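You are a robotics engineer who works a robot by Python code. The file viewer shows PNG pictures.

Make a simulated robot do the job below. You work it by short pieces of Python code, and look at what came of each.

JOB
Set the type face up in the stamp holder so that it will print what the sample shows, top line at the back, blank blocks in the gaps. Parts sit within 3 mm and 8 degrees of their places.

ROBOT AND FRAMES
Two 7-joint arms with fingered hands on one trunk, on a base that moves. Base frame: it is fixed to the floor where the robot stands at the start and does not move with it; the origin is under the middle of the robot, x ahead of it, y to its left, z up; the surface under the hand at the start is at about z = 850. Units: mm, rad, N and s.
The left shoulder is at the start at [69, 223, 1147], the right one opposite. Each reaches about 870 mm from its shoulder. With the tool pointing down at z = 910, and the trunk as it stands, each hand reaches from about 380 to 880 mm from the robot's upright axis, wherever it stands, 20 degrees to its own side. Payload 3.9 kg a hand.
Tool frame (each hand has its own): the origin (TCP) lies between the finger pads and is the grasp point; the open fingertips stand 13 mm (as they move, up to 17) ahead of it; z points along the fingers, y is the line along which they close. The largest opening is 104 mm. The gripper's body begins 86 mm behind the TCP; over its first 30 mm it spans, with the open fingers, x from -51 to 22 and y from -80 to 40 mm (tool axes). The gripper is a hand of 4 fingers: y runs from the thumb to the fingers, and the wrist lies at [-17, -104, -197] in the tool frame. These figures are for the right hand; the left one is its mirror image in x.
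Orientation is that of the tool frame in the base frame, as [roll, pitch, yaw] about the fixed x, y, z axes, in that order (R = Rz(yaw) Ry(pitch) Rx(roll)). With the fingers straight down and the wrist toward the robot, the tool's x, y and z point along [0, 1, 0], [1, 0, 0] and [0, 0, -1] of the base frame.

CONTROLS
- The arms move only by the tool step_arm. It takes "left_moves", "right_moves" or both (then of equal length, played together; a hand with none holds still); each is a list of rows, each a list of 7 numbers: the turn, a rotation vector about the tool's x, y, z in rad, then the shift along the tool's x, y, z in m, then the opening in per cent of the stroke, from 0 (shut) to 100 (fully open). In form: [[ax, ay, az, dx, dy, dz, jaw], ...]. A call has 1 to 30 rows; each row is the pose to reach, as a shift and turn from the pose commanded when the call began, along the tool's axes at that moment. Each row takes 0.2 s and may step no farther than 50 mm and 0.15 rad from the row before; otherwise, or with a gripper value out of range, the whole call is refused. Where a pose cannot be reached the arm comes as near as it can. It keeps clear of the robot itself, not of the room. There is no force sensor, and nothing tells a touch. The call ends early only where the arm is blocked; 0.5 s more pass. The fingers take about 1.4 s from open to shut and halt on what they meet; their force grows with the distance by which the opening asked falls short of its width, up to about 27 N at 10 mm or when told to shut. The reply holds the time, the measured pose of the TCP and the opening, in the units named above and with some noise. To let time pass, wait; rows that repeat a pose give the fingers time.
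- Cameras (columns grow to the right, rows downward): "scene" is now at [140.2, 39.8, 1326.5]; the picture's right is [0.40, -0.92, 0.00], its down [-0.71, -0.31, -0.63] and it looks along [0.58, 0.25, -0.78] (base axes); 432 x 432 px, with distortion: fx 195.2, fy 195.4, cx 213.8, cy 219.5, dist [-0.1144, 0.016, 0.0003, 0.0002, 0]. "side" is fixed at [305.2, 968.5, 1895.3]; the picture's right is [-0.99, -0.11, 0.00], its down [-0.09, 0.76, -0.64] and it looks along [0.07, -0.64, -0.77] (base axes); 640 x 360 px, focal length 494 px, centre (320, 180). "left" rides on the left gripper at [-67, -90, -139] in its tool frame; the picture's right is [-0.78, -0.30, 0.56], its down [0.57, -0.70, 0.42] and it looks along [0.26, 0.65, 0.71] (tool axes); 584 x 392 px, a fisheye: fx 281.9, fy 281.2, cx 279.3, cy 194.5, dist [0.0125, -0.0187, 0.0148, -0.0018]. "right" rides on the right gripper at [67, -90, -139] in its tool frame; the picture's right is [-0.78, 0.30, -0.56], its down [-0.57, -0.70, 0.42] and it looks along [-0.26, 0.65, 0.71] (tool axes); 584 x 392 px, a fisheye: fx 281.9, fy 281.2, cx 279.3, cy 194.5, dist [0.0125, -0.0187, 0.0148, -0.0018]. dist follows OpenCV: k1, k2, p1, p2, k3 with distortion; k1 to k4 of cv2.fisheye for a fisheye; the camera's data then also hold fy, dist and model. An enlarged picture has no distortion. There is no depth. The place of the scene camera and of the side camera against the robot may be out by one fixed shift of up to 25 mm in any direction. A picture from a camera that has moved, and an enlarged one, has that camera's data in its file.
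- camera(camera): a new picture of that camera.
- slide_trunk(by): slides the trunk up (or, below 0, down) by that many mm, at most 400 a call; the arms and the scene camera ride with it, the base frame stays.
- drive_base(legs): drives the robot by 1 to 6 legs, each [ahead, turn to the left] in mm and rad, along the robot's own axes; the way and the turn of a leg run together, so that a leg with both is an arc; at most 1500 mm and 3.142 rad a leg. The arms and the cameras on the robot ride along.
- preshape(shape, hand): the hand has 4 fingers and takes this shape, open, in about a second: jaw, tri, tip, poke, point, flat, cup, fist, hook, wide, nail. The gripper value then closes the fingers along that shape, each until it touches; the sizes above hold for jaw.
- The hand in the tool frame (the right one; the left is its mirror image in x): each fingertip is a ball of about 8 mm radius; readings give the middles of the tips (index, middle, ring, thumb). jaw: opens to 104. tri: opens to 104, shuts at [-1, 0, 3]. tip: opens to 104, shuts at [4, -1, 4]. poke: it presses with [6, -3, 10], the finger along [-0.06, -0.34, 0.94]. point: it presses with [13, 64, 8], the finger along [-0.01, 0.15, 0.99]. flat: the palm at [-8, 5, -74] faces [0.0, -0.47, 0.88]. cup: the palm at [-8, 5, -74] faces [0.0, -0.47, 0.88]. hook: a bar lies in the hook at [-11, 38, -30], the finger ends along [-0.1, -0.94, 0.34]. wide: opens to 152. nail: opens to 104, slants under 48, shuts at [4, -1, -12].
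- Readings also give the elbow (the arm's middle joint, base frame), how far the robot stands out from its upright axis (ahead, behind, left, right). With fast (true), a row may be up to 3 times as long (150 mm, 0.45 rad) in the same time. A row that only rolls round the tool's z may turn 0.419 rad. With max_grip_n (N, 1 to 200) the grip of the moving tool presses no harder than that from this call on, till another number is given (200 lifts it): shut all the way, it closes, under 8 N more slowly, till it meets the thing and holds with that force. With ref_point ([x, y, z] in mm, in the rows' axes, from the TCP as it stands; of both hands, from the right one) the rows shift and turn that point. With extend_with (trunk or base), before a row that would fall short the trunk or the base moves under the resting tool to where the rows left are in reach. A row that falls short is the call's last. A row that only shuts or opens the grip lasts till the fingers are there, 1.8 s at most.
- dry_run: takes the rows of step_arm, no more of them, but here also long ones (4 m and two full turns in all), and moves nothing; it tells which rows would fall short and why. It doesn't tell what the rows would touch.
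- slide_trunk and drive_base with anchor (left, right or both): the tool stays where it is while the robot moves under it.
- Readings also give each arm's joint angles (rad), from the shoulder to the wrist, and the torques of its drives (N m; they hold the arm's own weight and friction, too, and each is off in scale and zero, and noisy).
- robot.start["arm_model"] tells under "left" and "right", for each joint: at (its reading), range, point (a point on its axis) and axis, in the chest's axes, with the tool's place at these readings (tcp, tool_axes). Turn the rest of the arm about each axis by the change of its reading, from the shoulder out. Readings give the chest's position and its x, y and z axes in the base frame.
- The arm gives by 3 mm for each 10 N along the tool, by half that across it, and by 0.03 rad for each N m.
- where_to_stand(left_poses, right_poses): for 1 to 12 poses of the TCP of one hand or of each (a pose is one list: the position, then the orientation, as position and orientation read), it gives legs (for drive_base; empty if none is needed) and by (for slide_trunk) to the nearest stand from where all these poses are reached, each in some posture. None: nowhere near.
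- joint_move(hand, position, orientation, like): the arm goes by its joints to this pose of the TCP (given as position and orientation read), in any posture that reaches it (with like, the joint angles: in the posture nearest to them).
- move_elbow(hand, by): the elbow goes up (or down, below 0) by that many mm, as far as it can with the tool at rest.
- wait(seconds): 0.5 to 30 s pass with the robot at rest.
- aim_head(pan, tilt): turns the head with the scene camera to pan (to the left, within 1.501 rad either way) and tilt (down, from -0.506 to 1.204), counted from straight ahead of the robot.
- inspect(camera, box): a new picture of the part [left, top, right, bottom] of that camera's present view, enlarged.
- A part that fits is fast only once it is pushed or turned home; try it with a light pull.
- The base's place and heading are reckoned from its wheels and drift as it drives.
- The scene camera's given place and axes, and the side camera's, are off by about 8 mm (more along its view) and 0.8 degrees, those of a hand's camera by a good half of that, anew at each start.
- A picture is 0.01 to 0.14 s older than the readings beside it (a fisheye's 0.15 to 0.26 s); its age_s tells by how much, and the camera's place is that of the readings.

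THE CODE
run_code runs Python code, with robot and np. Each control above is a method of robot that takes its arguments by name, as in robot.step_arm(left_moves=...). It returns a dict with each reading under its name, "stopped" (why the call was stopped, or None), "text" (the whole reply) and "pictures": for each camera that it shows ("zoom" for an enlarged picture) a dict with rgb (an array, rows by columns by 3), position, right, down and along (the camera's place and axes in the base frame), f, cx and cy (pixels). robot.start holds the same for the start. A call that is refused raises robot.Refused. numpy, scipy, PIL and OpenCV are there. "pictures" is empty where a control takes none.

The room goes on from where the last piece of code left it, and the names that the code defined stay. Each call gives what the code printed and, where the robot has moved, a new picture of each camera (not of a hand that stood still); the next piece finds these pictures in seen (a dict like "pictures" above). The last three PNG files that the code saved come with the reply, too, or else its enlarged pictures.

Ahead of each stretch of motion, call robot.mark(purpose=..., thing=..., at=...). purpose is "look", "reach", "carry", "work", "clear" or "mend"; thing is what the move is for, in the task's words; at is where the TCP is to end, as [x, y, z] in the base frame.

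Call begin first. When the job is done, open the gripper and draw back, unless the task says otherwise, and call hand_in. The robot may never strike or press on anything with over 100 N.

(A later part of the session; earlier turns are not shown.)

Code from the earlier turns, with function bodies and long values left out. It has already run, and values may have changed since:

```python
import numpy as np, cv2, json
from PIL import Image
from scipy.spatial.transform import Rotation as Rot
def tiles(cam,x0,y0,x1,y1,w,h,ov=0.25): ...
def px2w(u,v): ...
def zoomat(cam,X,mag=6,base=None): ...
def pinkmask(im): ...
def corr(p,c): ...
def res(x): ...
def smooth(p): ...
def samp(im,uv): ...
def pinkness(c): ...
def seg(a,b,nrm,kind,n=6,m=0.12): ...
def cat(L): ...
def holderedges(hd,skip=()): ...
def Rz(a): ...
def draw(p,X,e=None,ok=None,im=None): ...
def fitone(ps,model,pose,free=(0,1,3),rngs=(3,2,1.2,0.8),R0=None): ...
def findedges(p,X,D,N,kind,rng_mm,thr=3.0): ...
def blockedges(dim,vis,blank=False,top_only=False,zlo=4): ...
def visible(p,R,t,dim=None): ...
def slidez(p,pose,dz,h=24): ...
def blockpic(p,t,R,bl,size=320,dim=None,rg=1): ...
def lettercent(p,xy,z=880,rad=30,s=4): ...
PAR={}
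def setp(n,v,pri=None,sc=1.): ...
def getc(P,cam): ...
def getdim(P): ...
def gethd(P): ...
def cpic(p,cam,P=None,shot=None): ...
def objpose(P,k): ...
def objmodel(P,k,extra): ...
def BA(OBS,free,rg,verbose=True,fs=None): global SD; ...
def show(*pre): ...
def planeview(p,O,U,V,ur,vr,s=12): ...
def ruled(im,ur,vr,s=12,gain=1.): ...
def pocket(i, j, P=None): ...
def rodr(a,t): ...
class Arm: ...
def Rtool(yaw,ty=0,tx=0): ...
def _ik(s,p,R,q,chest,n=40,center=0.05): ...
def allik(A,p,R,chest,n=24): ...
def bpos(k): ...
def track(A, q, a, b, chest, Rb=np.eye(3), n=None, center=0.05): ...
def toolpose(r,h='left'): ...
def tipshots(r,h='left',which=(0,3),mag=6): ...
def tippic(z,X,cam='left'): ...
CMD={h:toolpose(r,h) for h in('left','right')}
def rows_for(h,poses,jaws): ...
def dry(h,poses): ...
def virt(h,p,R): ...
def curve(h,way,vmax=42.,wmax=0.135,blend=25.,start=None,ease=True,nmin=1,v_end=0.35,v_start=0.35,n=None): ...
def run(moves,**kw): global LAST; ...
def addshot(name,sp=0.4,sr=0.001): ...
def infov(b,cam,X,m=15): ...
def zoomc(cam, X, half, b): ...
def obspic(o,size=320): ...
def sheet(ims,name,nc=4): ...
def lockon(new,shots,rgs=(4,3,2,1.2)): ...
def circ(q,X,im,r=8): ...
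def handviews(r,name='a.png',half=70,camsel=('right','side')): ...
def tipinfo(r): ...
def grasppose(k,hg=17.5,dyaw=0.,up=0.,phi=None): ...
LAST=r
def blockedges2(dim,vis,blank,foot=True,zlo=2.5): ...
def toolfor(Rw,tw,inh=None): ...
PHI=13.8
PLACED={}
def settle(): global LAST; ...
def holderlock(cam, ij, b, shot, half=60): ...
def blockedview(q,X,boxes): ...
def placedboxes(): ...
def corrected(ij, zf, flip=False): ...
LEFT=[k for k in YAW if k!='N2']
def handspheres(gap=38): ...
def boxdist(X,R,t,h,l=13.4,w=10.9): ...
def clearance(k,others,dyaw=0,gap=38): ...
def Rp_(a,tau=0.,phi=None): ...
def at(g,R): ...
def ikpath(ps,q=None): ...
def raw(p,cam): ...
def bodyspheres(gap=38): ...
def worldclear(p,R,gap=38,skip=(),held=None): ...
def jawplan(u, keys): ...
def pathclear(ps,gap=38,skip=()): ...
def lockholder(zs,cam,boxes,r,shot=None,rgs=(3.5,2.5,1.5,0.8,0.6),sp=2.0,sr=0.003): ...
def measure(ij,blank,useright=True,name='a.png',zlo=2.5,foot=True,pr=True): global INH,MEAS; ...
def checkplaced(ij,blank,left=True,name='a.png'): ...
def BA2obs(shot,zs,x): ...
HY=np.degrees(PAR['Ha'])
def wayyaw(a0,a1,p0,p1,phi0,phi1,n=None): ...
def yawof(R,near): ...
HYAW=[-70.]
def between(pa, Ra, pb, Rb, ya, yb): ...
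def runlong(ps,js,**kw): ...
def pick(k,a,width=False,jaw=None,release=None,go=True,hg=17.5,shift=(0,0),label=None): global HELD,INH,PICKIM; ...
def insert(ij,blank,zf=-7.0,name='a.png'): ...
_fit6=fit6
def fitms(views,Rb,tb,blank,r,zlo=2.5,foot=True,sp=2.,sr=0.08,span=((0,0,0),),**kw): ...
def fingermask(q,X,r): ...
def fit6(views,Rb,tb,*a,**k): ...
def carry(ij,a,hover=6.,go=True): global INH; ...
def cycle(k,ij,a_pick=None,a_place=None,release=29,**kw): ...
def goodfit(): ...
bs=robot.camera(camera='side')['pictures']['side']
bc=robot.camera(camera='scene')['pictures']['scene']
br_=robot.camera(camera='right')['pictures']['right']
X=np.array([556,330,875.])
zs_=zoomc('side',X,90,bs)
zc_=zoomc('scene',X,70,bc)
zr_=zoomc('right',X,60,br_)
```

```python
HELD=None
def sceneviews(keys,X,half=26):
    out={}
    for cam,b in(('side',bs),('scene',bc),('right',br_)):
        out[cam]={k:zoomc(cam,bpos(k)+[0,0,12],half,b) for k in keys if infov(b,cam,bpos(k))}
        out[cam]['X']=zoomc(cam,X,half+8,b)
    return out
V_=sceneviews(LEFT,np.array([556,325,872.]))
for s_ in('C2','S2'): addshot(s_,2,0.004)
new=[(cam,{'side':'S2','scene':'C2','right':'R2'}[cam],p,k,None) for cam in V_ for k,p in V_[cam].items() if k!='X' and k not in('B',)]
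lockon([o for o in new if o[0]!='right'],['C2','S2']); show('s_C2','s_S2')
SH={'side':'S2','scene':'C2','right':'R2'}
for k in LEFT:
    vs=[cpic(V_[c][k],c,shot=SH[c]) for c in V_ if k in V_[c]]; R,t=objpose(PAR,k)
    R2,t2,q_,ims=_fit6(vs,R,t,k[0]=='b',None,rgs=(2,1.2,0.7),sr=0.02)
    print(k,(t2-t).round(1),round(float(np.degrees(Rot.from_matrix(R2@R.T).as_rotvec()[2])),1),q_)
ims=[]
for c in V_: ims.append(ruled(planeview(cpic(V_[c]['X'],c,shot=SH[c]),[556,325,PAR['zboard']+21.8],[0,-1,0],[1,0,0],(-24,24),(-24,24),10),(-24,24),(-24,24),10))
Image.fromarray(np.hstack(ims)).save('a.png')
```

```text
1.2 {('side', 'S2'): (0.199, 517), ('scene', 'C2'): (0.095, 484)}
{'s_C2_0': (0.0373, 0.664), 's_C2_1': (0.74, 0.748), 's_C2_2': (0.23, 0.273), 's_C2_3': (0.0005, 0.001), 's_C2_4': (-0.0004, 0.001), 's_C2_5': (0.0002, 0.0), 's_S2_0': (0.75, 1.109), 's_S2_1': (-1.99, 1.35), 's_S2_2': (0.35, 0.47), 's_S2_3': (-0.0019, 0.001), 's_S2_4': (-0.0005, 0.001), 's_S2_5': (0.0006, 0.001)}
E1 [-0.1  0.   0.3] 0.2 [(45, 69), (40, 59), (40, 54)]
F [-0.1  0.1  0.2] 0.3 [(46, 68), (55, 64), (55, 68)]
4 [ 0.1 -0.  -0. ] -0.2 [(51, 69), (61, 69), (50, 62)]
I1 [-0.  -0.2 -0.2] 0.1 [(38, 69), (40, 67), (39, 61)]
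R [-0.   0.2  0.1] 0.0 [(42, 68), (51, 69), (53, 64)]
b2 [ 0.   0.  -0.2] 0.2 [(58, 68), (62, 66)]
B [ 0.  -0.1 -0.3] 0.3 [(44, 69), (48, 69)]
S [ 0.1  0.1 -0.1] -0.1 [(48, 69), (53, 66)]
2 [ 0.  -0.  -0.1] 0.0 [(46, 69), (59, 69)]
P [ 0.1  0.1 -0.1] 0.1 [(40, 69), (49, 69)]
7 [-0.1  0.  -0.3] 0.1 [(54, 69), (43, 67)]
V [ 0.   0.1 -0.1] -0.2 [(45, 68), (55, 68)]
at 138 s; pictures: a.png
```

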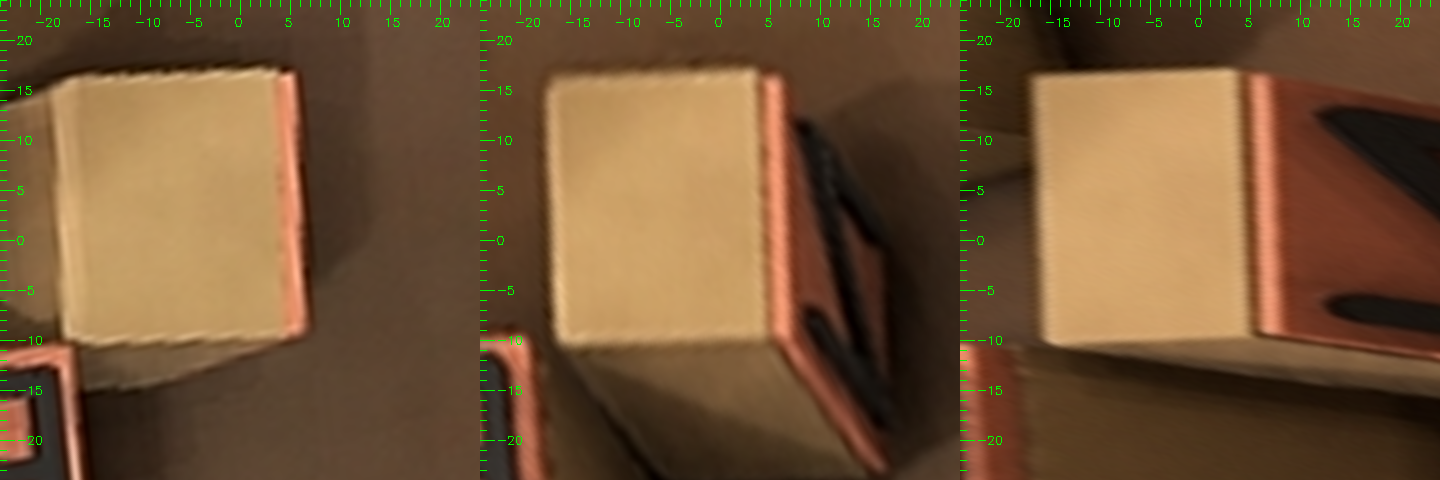

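```python
an=np.radians(-87.7); nZ=np.array([np.cos(an),np.sin(an),0]); xZ=np.array([-np.sin(an),np.cos(an),0]); RZ=np.array([xZ,np.cross(nZ,xZ),nZ]).T
tZ=np.array([559.3,342.6,PAR['zboard']+10.9])
RZ2,tZ2,q_,ims=_fit6([cpic(V_[c]['X'],c,shot=SH[c]) for c in('scene','right')],RZ,tZ,False,None,rgs=(1.5,1,0.7),foot=False,sr=0.03)
print(tZ2,np.degrees(Rot.from_matrix(RZ2@RZ.T).as_rotvec()),q_); sheet(ims,'a.png',2)
gZ=tZ+nZ*17.3+xZ*0.5; gZ[2]=PAR['zboard']+12.3
p0,R0=CMD['left']
for tau in(45,50,55,60):
    Rk=Rp_(2.3,tau); Rq=Rp_(HY,tau-90); g=pocket(2,2)+[0,0,11.5]
    S=bodyspheres(38); p,R=at(gZ,Rk); X=S[:,:3]@R.T+p
    way=[(p0+[0,0,35],R0),at(gZ+[0,0,60],Rk),at(gZ,Rk),at(gZ+[0,0,60],Rk),at(g+[0,0,50],Rq),at(g,Rq)]
    ps,_=curve('left',way)
    print(tau,worldclear(*at(gZ,Rk),38),'board',(X[:,2]-S[:,3]-PAR['zboard'])[:12].min().round(1),'| place',worldclear(*at(g,Rq),23),worldclear(*at(g,Rq),30),ikpath(ps)[:3],dry('left',way).split('\n')[0][:120])
```

```text
[558.919 342.936 871.269] [ 0.128 -0.512 -0.296] [(40, 42), (42, 48)]
45 [(10.1, 'B'), (11.6, 'table'), (22.2, '7')] board 2.5 | place [(-1.2, '(1, 2)'), (0.7, '(1, 3)'), (1.8, 'holder')] [(-4.6, '(1, 2)'), (-1.6, '(1, 3)'), (1.2, 'holder')] (0.2, 6, 0.0) every row is in reach
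50 [(10.0, 'B'), (11.6, 'table'), (18.9, '7')] board 2.6 | place [(-1.0, '(1, 2)'), (1.6, 'holder'), (1.8, '(1, 3)')] [(-4.4, '(1, 2)'), (-1.0, '(1, 3)'), (1.1, 'holder')] (0.19, 6, 0.0) every row is in reach
55 [(7.4, 'table'), (9.9, 'B'), (16.2, '7')] board 2.6 | place [(-0.8, '(1, 2)'), (1.5, 'holder'), (2.4, '(1, 3)')] [(-4.1, '(1, 2)'), (-0.3, '(1, 3)'), (1.0, 'holder')] (0.18, 6, 0.0) every row is in reach
60 [(-6.9, 'table'), (9.8, 'B'), (14.5, '7')] board 2.5 | place [(-0.5, '(1, 2)'), (1.4, 'holder'), (3.0, '(1, 3)')] [(-3.7, '(1, 2)'), (0.4, '(1, 3)'), (1.0, 'holder')] (0.17, 6, 0.0) every row is in reach
at 138 s; pictures: scene, side, a.png
```

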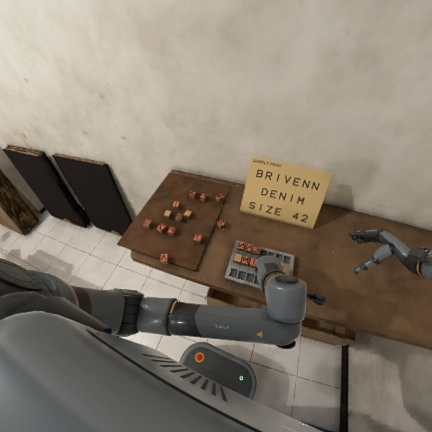

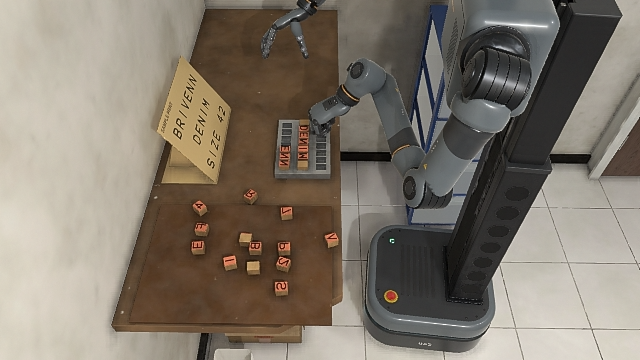

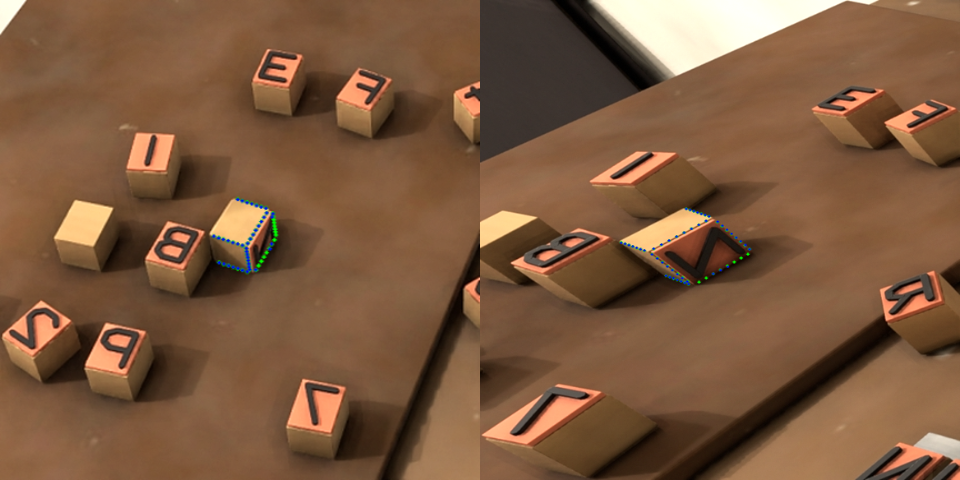

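```python
tZ=(tZ+tZ2)/2; gZ=tZ+nZ*17.+xZ*0.5; gZ[2]=PAR['zboard']+12.8
Rk=Rp_(2.3,45); p0,R0=CMD['left']
way=[(p0+[0,0,36],R0),at(gZ+[0,0,58],Rk),at(gZ,Rk)]
ps,u=curve('left',way,blend=15,v_end=0.2); print(len(ps),pathclear(ps[1:]),dry('left',ps).split('\n')[0])
robot.mark(purpose='mend',thing='type block Z (fallen on its side)',at=ps[-1][0].tolist())
r=run({'left':(ps,jawplan(u,[(0,0),(0.9,0),(1.4,36),(3,36)]))}); settle()
p,R=toolpose(LAST); print(LAST['left_finger_gap'],((np.array(LAST['left_fingertips'])[[0,3]]@R.T+p-tZ)@RZ).round(1))
bl_=robot.camera(camera='left')['pictures']['left']; z1=zoomc('left',gZ,35,bl_); z2=zoomc('right',gZ,45,robot.camera(camera='right')['pictures']['right'])
R2,t2,q_,ims=_fit6([cpic(z1,'left'),cpic(z2,'right',shot='R2')],RZ,tZ,False,LAST,foot=False); print(q_,t2-tZ); sheet(ims,'a.png',2)
```

```text
14 (9.7, 'B', 11) every row is in reach
left t 141.5 at [559.8 327.  877. ] off [ 0.1  0.4 -1. ] [ 0.15 -0.05 -0.34] gap 36.5 rows 14 stopped None
36.5 [[ 26.2   0.7  14.5]
 [-26.5  -1.   17.9]]
[(36, 37), (19, 23)] [ 0.237 -0.13   0.131]
at 142 s; pictures: scene, left, side, a.png
```

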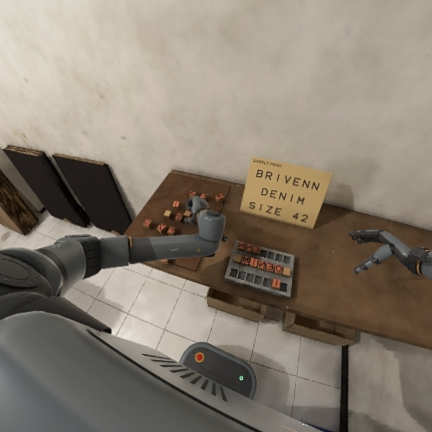

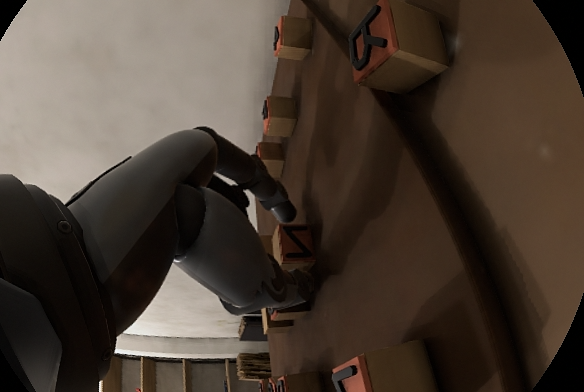

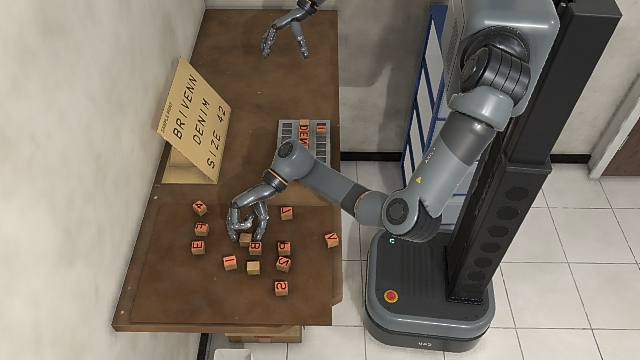

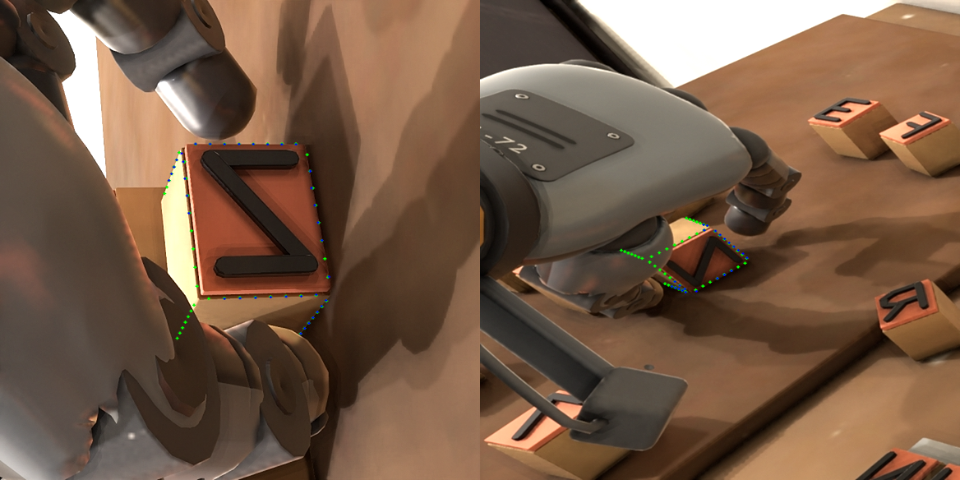

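```python
r=run({'left':([CMD['left']],[0])},max_grip_n=8)
p,R=toolpose(LAST); print(LAST['left_finger_gap'],((np.array(LAST['left_fingertips'])[[0,3]]@R.T+p-tZ)@RZ).round(1))
bl_=robot.camera(camera='left')['pictures']['left']; z1=zoomc('left',gZ,30,bl_); z2=zoomc('right',gZ,40,robot.camera(camera='right')['pictures']['right'])
R2,t2,q_,ims=_fit6([cpic(z1,'left'),cpic(z2,'right',shot='R2')],RZ,tZ,False,LAST,foot=False); print(q_,t2-tZ,np.degrees(Rot.from_matrix(R2@RZ.T).as_rotvec())); sheet(ims,'a.png',2)
INH=(R.T@R2,R.T@(t2-p))
spot=np.array([598,262,PAR['zboard']]); Rs=Rz(np.radians(4))
w=toolfor(Rs,spot+[0,0,3.5]); p0,R0=CMD['left']
way=[(p0+[0,0,30],R0),(w[0]+[0,0,28],w[1]),w]
ps,u=curve('left',way,blend=14,v_end=0.2); print(len(ps),[worldclear(p,R,23)[0] for p,R in ps],dry('left',ps))
```

```text
left t 143.5 at [559.7 327.1 877.4] off [-0.   0.5 -0.6] [ 0.04 -0.09 -0.23] gap 23.0 rows 1 stopped None
23.0 [[ 18.8   0.9  15. ]
 [-19.8   1.   16.5]]
[(28, 29), (12, 20)] [0.125 0.03  0.815] [-0.837  1.25   0.034]
16 [(8.8, 'B'), (17.8, 'B'), (22.8, 'B'), (27.9, 'B'), (33.0, 'B'), (38.5, 'B'), (43.5, 'table'), (43.9, 'table'), (44.3, 'table'), (44.9, 'table'), (44.9, 'F'), (44.0, 'F'), (43.5, 'F'), (40.2, 'F'), (28.2, 'F'), (19.5, 'table')] every row is in reach
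left fingertips at the last pose, as now bent (base frame): [[617.0, 264.0, 879.0], [587.0, 310.0, 909.0], [578.0, 328.0, 903.0], [579.0, 261.0, 879.0]]
at 144 s; pictures: scene, left, side, a.png
```

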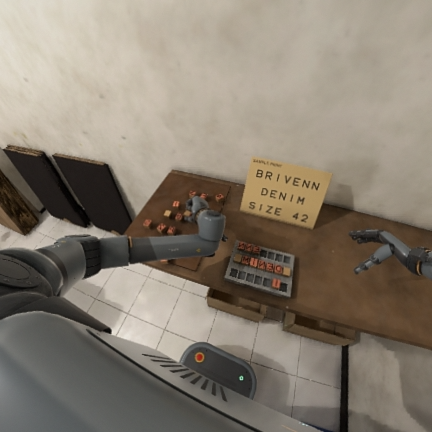

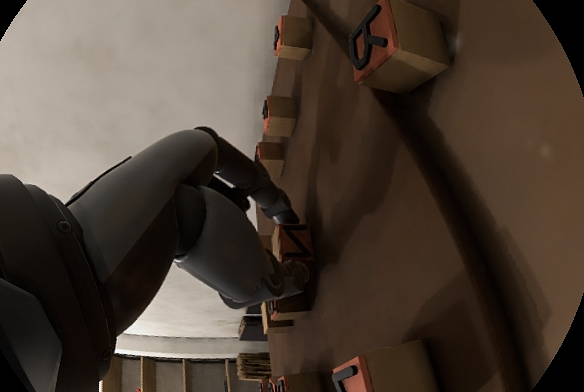

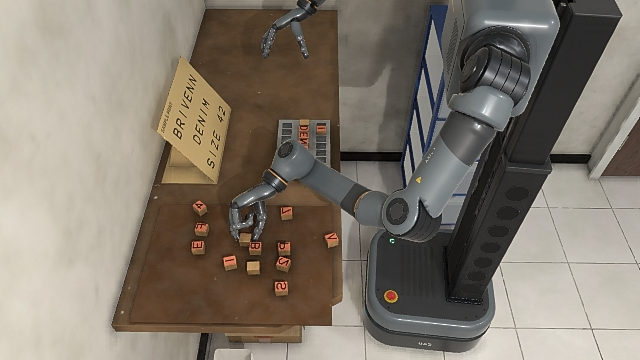

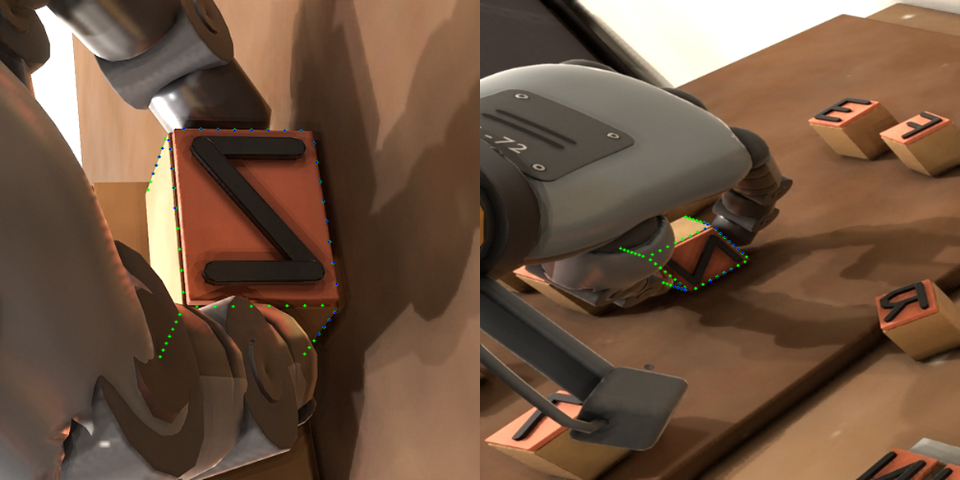

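```python
way=[(p0+[3,-5,30],R0),(w[0]+[0,0,26],w[1]),w]
ps,u=curve('left',way,blend=14,v_end=0.2)
robot.mark(purpose='mend',thing='type block Z (stand it up)',at=(w[0]-[0,0,3]).tolist())
r=run({'left':(ps,[0]*len(ps))}); settle()
def freemeasure(name='a.png',blank=False):
    p,R=toolpose(LAST); Rb,tb=R@INH[0],p+R@INH[1]
    bl=robot.camera(camera='left')['pictures']['left']; br=robot.camera(camera='right')['pictures']['right']; bc=robot.camera(camera='scene')['pictures']['scene']
    vs=[cpic(zoomc('left',tb+[0,0,12],28,bl),'left'),cpic(zoomc('right',tb+[0,0,12],30,br),'right',shot='R2'),cpic(zoomc('scene',tb+[0,0,12],30,bc),'scene',shot='C2')]
    R2,t2,q_,ims=fit6(vs,Rb,tb,blank,LAST); sheet(ims,name,3); return R2,t2,q_
R2,t2,q_=freemeasure(); print(LAST['left_finger_gap'],q_,t2-spot,np.degrees(Rot.from_matrix(R2@Rs.T).as_rotvec()))
```

```text
left t 146.9 at [598.8 267.8 879.1] off [ 1.5  0.6 -0.3] [ 0.1   0.04 -0.14] gap 23.3 rows 15 stopped None
23.3 [(17, 40), (34, 55), (35, 48)] [ 1.151 -1.296  3.982] [0.57  1.458 0.721]
at 147 s; pictures: scene, left, side, a.png
```

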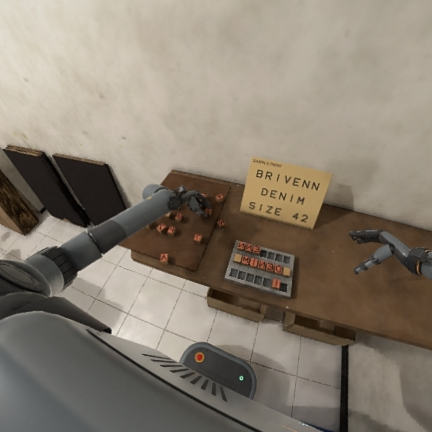

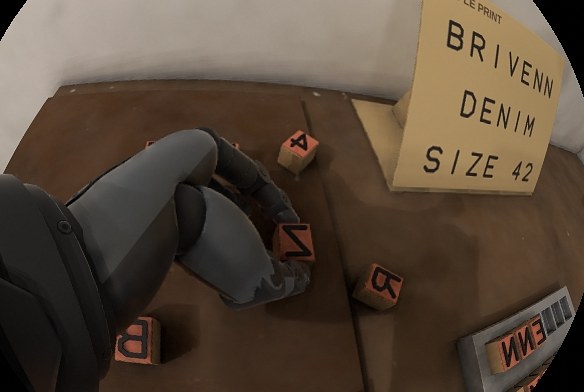

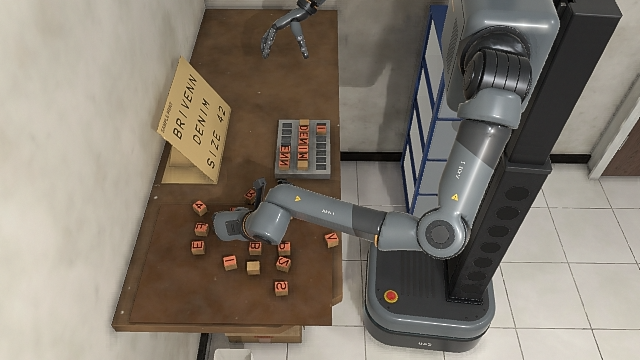

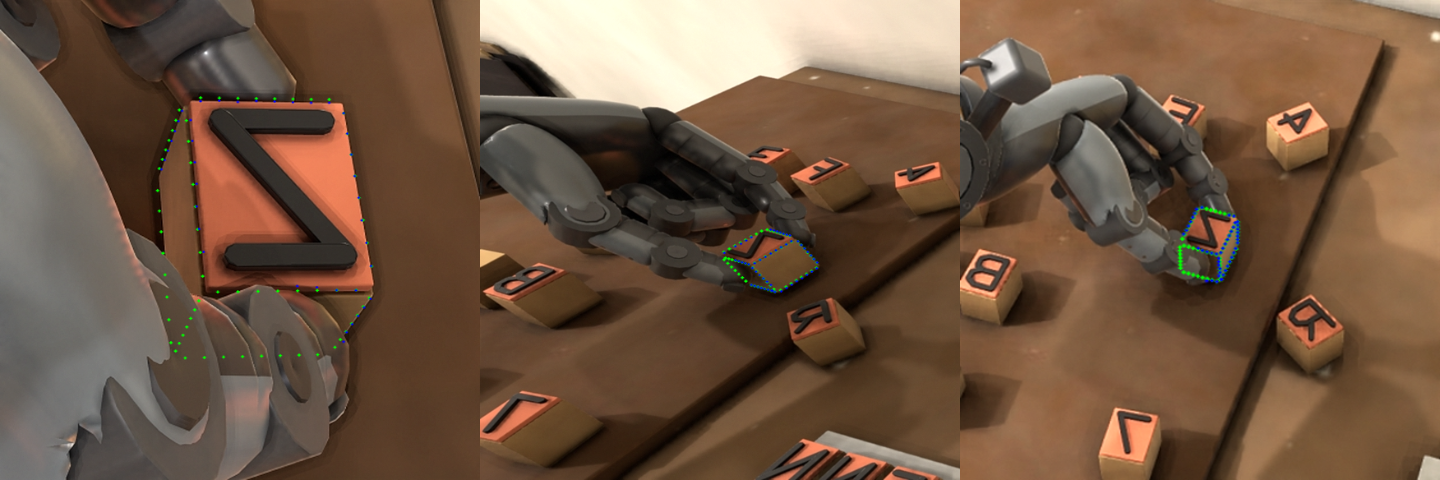

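```python
p0,R0=CMD['left']; w=(p0-[0,0,3.7],R0)
r=run({'left':([w,w],[0,36])})
p,R=toolpose(LAST); INH=(R.T@R2,R.T@(np.array([t2[0],t2[1],PAR['zboard']])-p))
R2,t2,q_=freemeasure(); print(LAST['left_finger_gap'],q_,t2-spot,np.degrees(Rot.from_matrix(R2@Rs.T).as_rotvec()))
```

```text
left t 149.1 at [598.  267.1 876. ] off [ 0.7 -0.1  0.3] [ 0.13 -0.04  0.06] gap 36.9 rows 2 stopped None
36.9 [(11, 32), (51, 65), (32, 57)] [ 1.792 -1.605 -0.38 ] [-0.934  0.038  1.076]
at 149 s; pictures: scene, left, side, a.png
```

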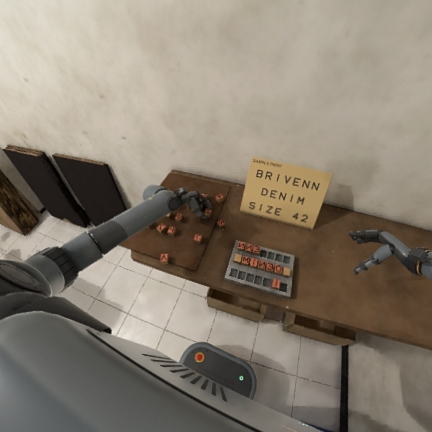

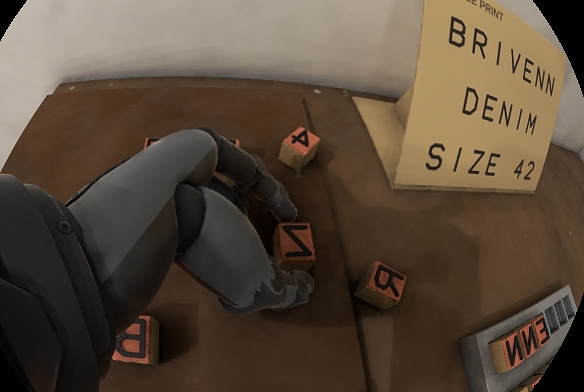

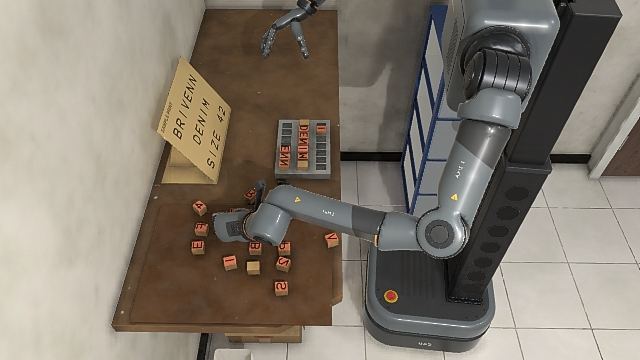

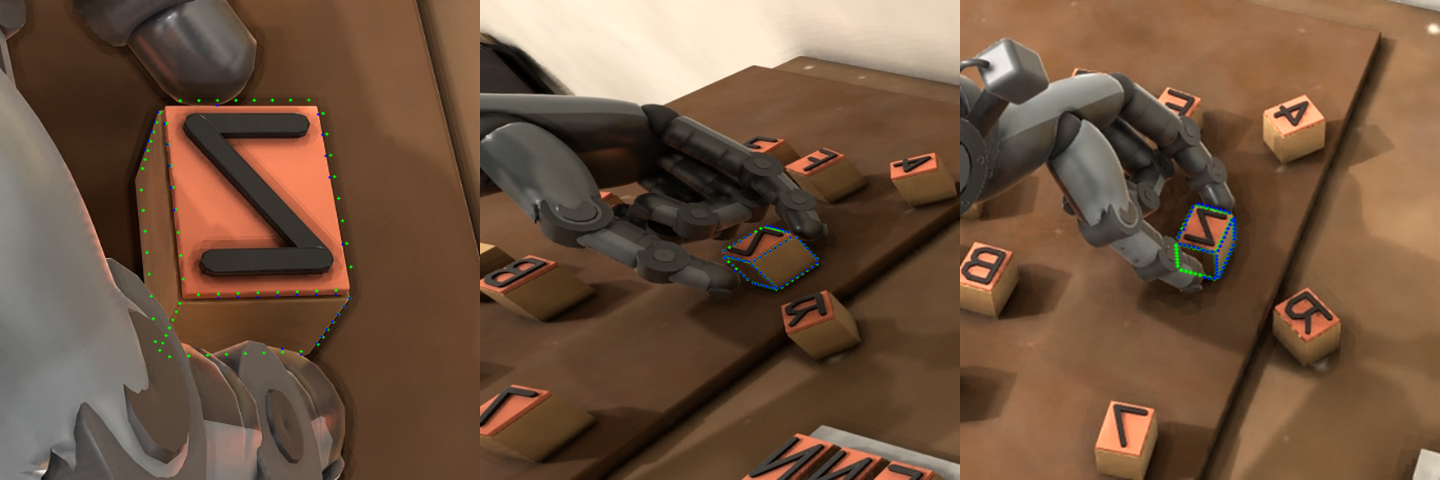

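```python
PAR['x_Z'],PAR['y_Z']=float(t2[0]),float(t2[1]); PAR['a_Z']=float(np.arctan2(R2[1,0],R2[0,0]))
Rb,tb=objpose(PAR,'Z'); Rk=Rp_(np.degrees(PAR['a_Z'])); g=tb+[0,0,17.2]
ps,u=curve('left',[at(g,Rk)],v_end=0.2)
S=handspheres(38); print(len(ps),min((boxdist(S[:,:3]@R.T+p,Rb,tb,25)-S[:,3]).min() for p,R in ps),pathclear(ps),dry('left',ps).split('\n')[0])
robot.mark(purpose='mend',thing='type block Z (grip anew)',at=ps[-1][0].tolist())
r=run({'left':(ps+[ps[-1]],[36]*len(ps)+[0])},max_grip_n=8); HYAW[0]=18
p,R=toolpose(r); bl=robot.camera(camera='left')['pictures']['left']; z=zoomc('left',tb+[0,0,12],28,bl)
R2,t2,q_,ims=fit6([cpic(z,'left')],Rb,tb,False,r,sp=1.5,sr=0.05); sheet(ims,'p.png',1)
T=(np.array(r['left_fingertips'])[[0,3]]@R.T+p-t2)@R2
print('  held: moved',((t2-tb)@Rb).round(1),np.degrees(Rot.from_matrix(Rb.T@R2).as_rotvec()).round(1),q_,'tips',T.round(1).tolist())
INH=(R.T@R2,R.T@(t2-p)); HELD='Z'
def finish(k,ij,a_place=None):
    blank=k[0]=='b'
    m=carry(ij,HY if a_place is None else a_place)
    if m is None: return False
    d,a=m; h=MEAS[7]
    if LAST['left_finger_gap']<12 or not goodfit() or np.abs(a).max()>6 or np.hypot(d[0],d[1])>5.5 or d[2]<2.5: print('LOOK FIRST'); return False
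    d,a=insert(ij,blank,name=None)
    Image.fromarray(np.vstack([h,MEAS[7]])).save('a.png')
    if goodfit() and d[2]<-4 and np.abs(a).max()<4 and np.abs(d[:2]).max()<1.6:
        PLACED[ij]=k; print('IN',k,ij); return True
    print('NOT SURE IN'); return False
if abs(r['left_finger_gap']-23)<4 and np.abs(T[:,1]).max()<3.5: finish('Z',(2,2))
```

```text
9 4.30994986841282 (14.6, 'table', 0) every row is in reach
left t 152.7 at [599.  264.9 880.1] off [ 0.1  0.4 -0.2] [ 0.13  0.14 -0.13] gap 21.9 rows 10 stopped None
  held: moved [ 0.1  0.4 -0.4] [-0.5 -0.4 -2. ] [(42, 42)] tips [[17.8, 1.5, 16.6], [-21.2, -0.9, 18.2]]
carry Z (2, 2) rows 13 clear (7.9, '(1, 2)', 12) block 6.5 every row is in reach (0.19, 6, 0.0) bias 1.3
left t 155.8 at [415.1 -24.  898.5] off [-0.4 -0.2  0. ] [0.12 0.3  0.19] gap 21.9 rows 13 stopped None
lock [-0.   1.3 -1.2] (69, 86) [ 0.1 -0.1  0.1] (80, 94) fit [(39, 39), (19, 25)] in hand [0.7 1.4 1.5] | foot vs pocket [0.87 3.51 3.07] deg [-0.3  0.6 -0. ]
left t 157.5 at [416.1 -27.  886.1] off [ 1.3  0.5 -2.3] [ 0.11 -0.17  0.15] gap 21.9 rows 4 stopped None
lock [1.2 0.8 2.1] (90, 94) [-0.1 -0.1 -0. ] (74, 88) fit [(21, 25), (31, 40)] in hand [ 0.6 -3.  -2.6] | foot vs pocket [-0.06 -0.42 -3.13] deg [ 2.2 -1.   0.1]
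NOT SURE IN
at 158 s; pictures: scene, left, side, p.png, a.png
```

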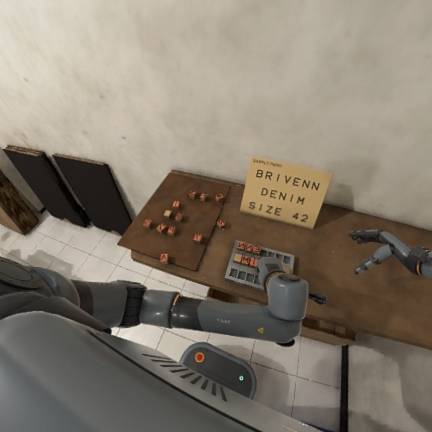

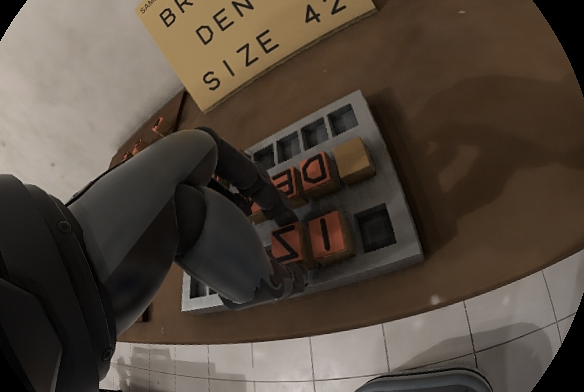

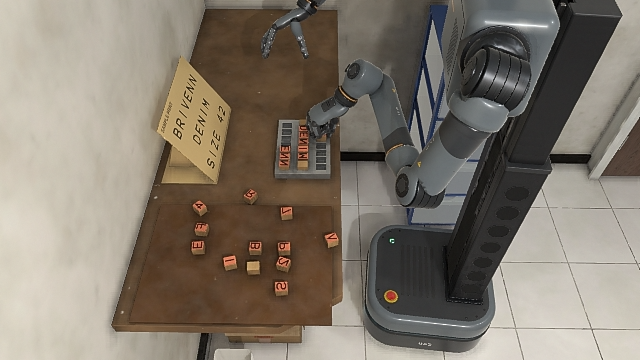

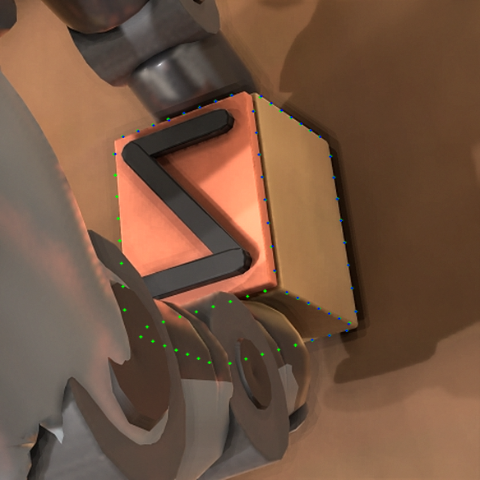

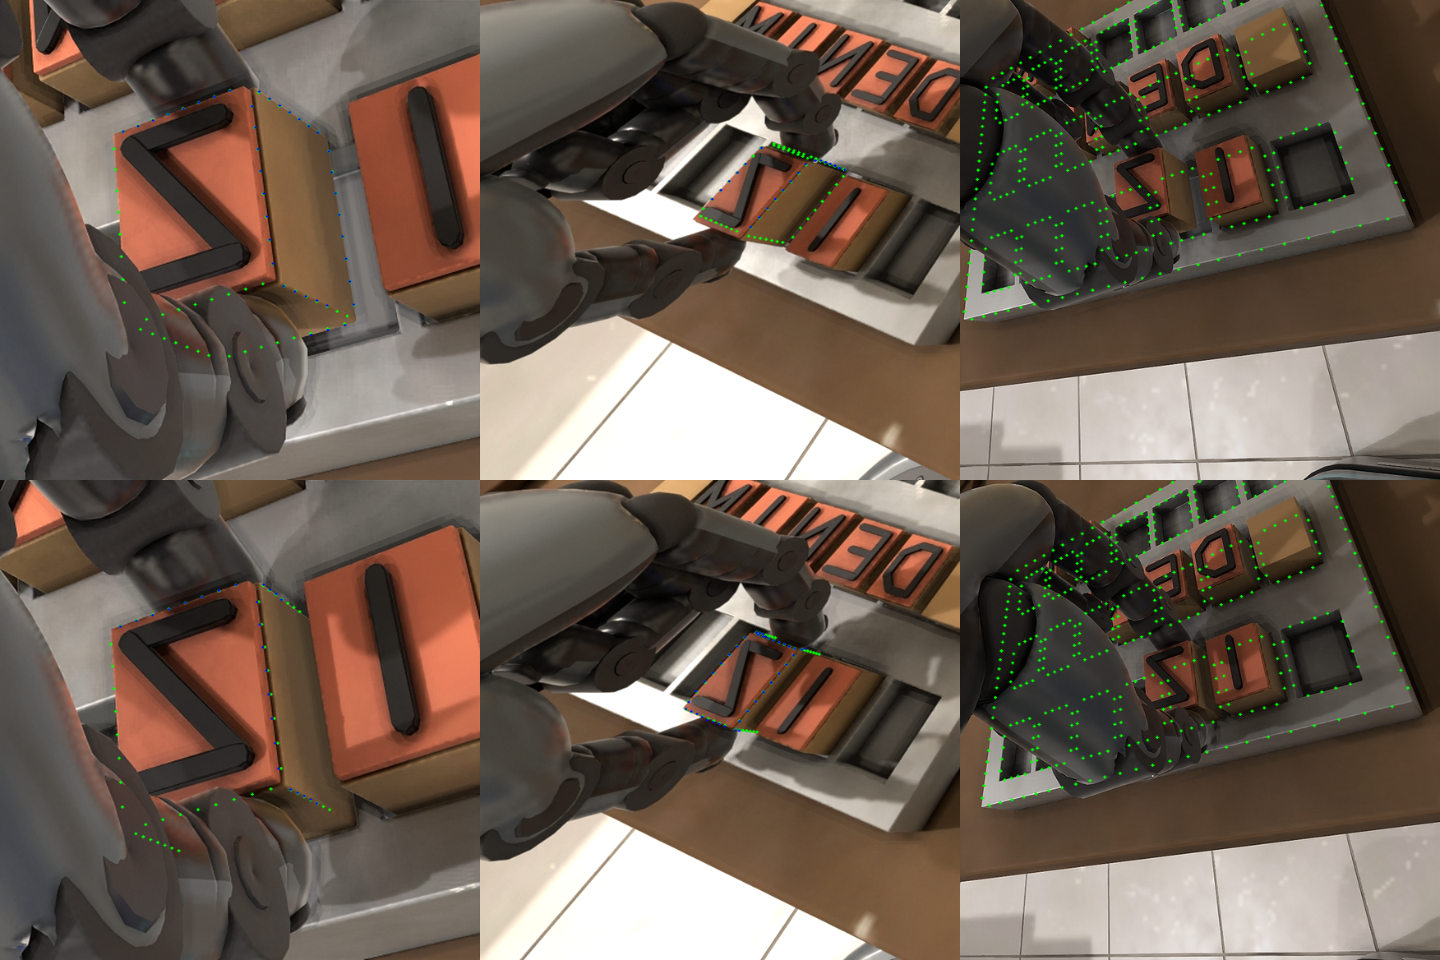

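```python
def fitms(views,Rb,tb,blank,r,zlo=2.5,foot=True,sp=2.,sr=0.08,span=((0,0,0),),**kw):
    def tryit(R,t,best):
        try: R2,t2,q_,ims=_fit6(views,R,t,blank,r,rgs=(2,1.2),sp=sp,sr=sr*0.5,foot=foot,zlo=zlo)
        except Exception as ex: return best
        sc=sum(a for a,b in q_)
        return (sc,R2,t2) if best is None or sc>best[0] else best
    best=None
    for o in span: best=tryit(Rb,tb+Rb@np.array(o,float),best)
    if len(views)>1:
        R1,t1=best[1:]; d=t1-views[0]['position']; d/=np.linalg.norm(d)
        for s in(-5,-3.3,-1.7,1.7,3.3,5): best=tryit(R1,t1+d*s,best)
    return _fit6(views,best[1],best[2],blank,r,rgs=(1.2,0.7,0.6),sp=sp,sr=sr,foot=foot,zlo=zlo)
d,a=measure((2,2),False,zlo=10,foot=False)
```

```text
lock [1.7 2.  1.2] (61, 90) [-0.1 -0.1 -0. ] (75, 89) fit [(12, 16), (34, 40)] in hand [-0.6 -0.9 -1. ] | foot vs pocket [-0.09 -0.06 -3.04] deg [ 3.1 -1.  -0.4]
at 158 s; pictures: a.png
```

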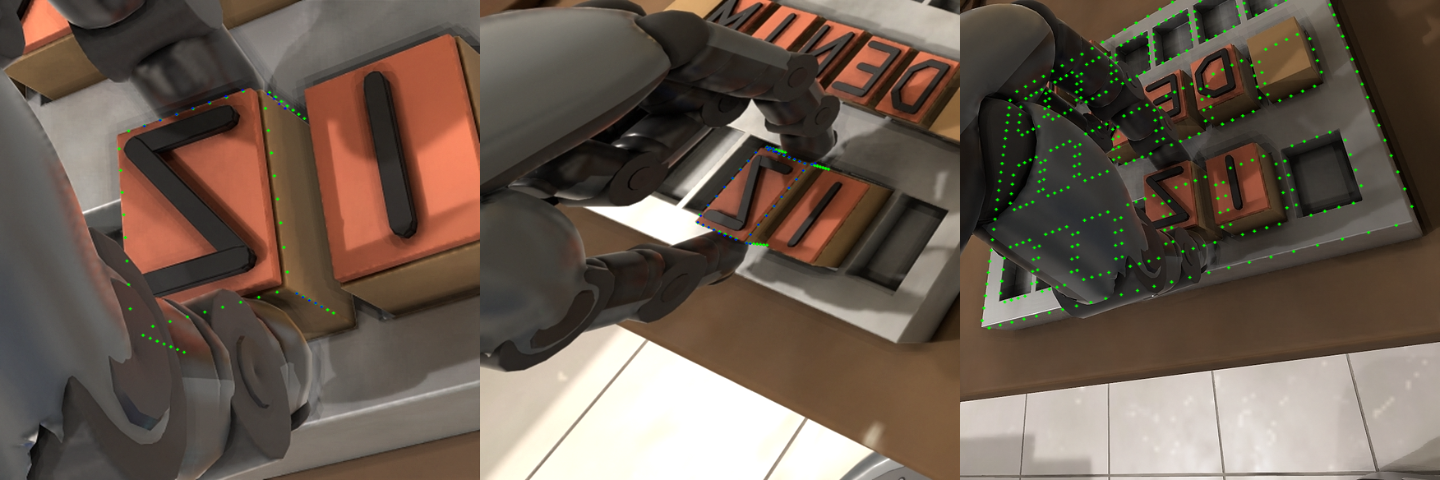

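```python
robot.mark(purpose='clear',thing='type block Z',at=(CMD['left'][0]+[0,0,40]).tolist())
run({'left':([CMD['left']],[28])})
checkplaced((2,2),False); PLACED[(2,2)]='Z'
print(MEAS[4])
ok=pick('E1',np.degrees(PAR['a_E1'])-180,go=False)
w=at(pocket(2,3)+[0,0,12],Rp_(HY-180)); print(worldclear(*w,23),worldclear(*w,30)); w=at(pocket(2,3)+[0,0,12],Rp_(HY)); print(worldclear(*w,23),worldclear(*w,30))
Rk=Rp_(np.degrees(PAR['a_E1'])-180); a1=at(bpos('E1')+[0,0,65],Rk); b1=at(pocket(2,3)+[0,0,55],Rp_(HY-180))
way=[(CMD['left'][0]+[0,0,40],CMD['left'][1]),a1,at(bpos('E1')+[0,0,17],Rk),a1]+between(*a1,*b1,24,HY-180+PHI)+[at(pocket(2,3)+[0,0,10],Rp_(HY-180))]
print(dry('left',way),ikpath(curve('left',way)[0]))
```

```text
left t 158.8 at [416.  -27.4 886.3] off [ 1.2  0.1 -2.1] [ 0.11 -0.17  0.15] gap 27.3 rows 1 stopped None
placed (2, 2) [-0.32  0.91 -0.52] [-0.7  0.5  0.5] [(38, 39), (14, 23)]
[-2.755 -0.63   0.86   0.005  0.003  0.003]
pick E1 rows 16 clear (16.4, 'table', 15) every row is in reach (0.18, 6, 0.0)
[(1.8, 'holder'), (4.6, '(1, 3)'), (8.6, '(2, 2)')] [(1.9, 'holder'), (1.9, '(1, 3)'), (8.5, '(1, 4)')]
[(1.1, '(1, 3)'), (1.8, 'holder'), (8.0, '(1, 4)')] [(-1.2, '(1, 3)'), (1.8, 'holder'), (5.9, '(1, 4)')]
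left hand would fall short: row 6, 7 (row 6: joint 6, 7 at its end (1 is at the shoulder); short by 97.0 mm and 1.99 rad; another posture of the arm reaches the last pose; with extend_with the robot looks for a place from which the rows are in reach)
left fingertips at the last pose, as now bent (base frame): [[392.0, -5.0, 879.0], [422.0, -16.0, 934.0], [431.0, -33.0, 942.0], [437.0, 2.0, 881.0]] (0.2, 6, 0.0, array([ 0.98,  0.51, -1.26,  1.55,  1.74, -1.46, -1.67]))
at 159 s; pictures: scene, left, side, a.png
```

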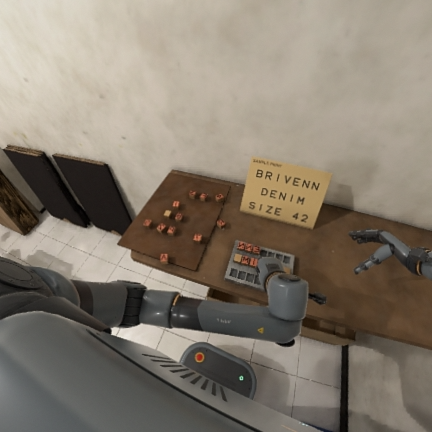

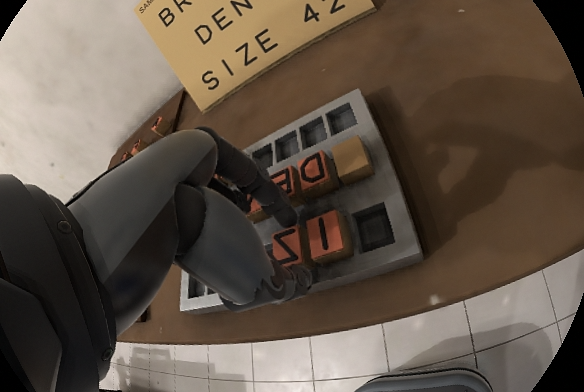

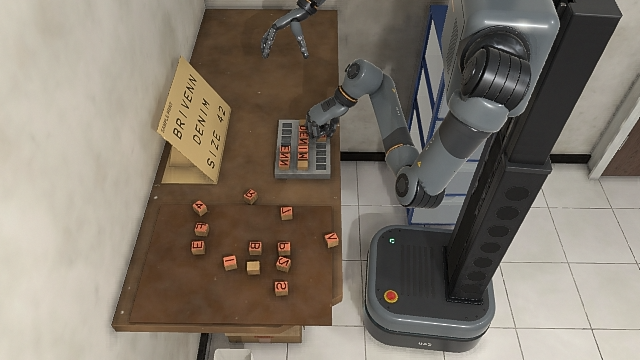

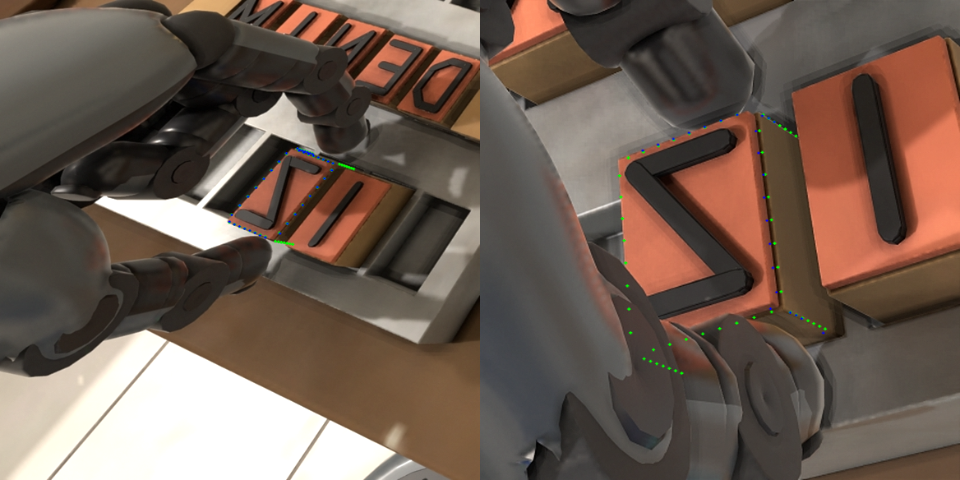

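```python
def rows_for(h,poses,jaws):
    p0,R0=CMD[h]; out=[]; prev=np.zeros(3)
    for (p,R),j in zip(poses,jaws):
        v=Rot.from_matrix(R0.T@R).as_rotvec(); n=np.linalg.norm(v)
        if n>1e-6:
            v2=v*(1-2*np.pi/n)
            if np.linalg.norm(v2-prev)<np.linalg.norm(v-prev): v=v2
        prev=v; out.append([*v.tolist(),*((R0.T@(np.asarray(p)-p0))/1000).tolist(),float(j)])
    return out
print(dry('left',way))
ps,_=curve('left',way); ps=[ps[int(i)] for i in np.linspace(0,len(ps)-1,30)]; print(dry('left',ps))
```

```text
every row is in reach
left fingertips at the last pose, as now bent (base frame): [[392.0, -5.0, 879.0], [422.0, -16.0, 934.0], [431.0, -33.0, 942.0], [437.0, 2.0, 881.0]]
every row is in reach
left fingertips at the last pose, as now bent (base frame): [[392.0, -5.0, 879.0], [422.0, -16.0, 934.0], [431.0, -33.0, 942.0], [437.0, 2.0, 881.0]]
at 159 s; pictures: scene, side
```

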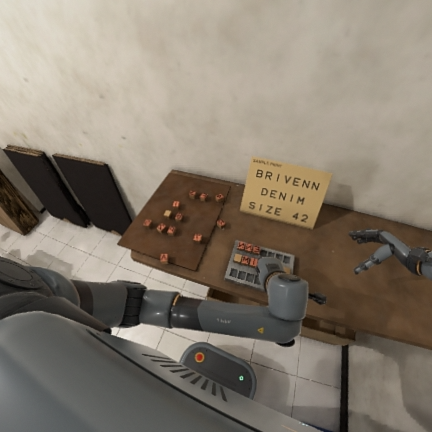

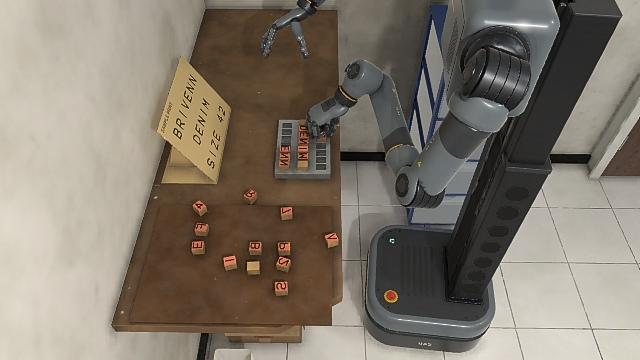

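```python
_lock=lockholder
def lockholder(zs,cam,boxes,r,shot=None,rgs=None,sp=2.0,sr=0.003):
    if rgs: return _lock(zs,cam,boxes,r,shot,rgs,sp,sr)
    return max((_lock(zs,cam,boxes,r,shot,g,sp,sr) for g in((3.5,2.5,1.5,0.8,0.6),(2.5,2,1.5,0.8,0.6),(1.6,1.6,1.2,0.8,0.6),(3,3,2,1.2,0.8,0.6))),key=lambda v:v[1][0])
curve.__defaults__=(42.,0.144)+curve.__defaults__[2:]
ok=pick('E1',np.degrees(PAR['a_E1'])-180,hg=17.2); print(ok)
if ok: m=carry((2,3),HY-180,hover=7)
```

```text
pick E1 rows 16 clear (16.1, 'table', 15) every row is in reach (0.18, 6, 0.0)
left t 163.7 at [664.4 370.8 880. ] off [-1.   1.  -0.3] [ 0.06 -0.14 -0.1 ] gap 22.7 rows 17 stopped None
  held: moved [-0.3 -1.1 -1.4] [ 0.6  0.2 -1.2] [(44, 44)] tips [[-16.2, -0.7, 17.2], [21.3, -0.6, 18.5]]
True
carry E1 (2, 3) rows 27 clear (8.6, '(1, 3)', 26) block 6.5 every row is in reach (0.5, 6, 0.0) bias 1.3
left t 169.6 at [415.2  -6.7 899.1] off [ 0.1 -0.9 -0.8] [ 0.3   0.08 -0.02] gap 23.4 rows 27 stopped None
lock [ 0.  -1.7 -0.7] (81, 84) [-0.1 -0.   0.3] (75, 93) fit [(40, 41), (18, 24)] in hand [-0.5 -2.3 -1.5] | foot vs pocket [ 2.3  -0.2   7.24] deg [-0.3  0.1 -0. ]
at 170 s; pictures: scene, left, side, p.png, a.png
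```

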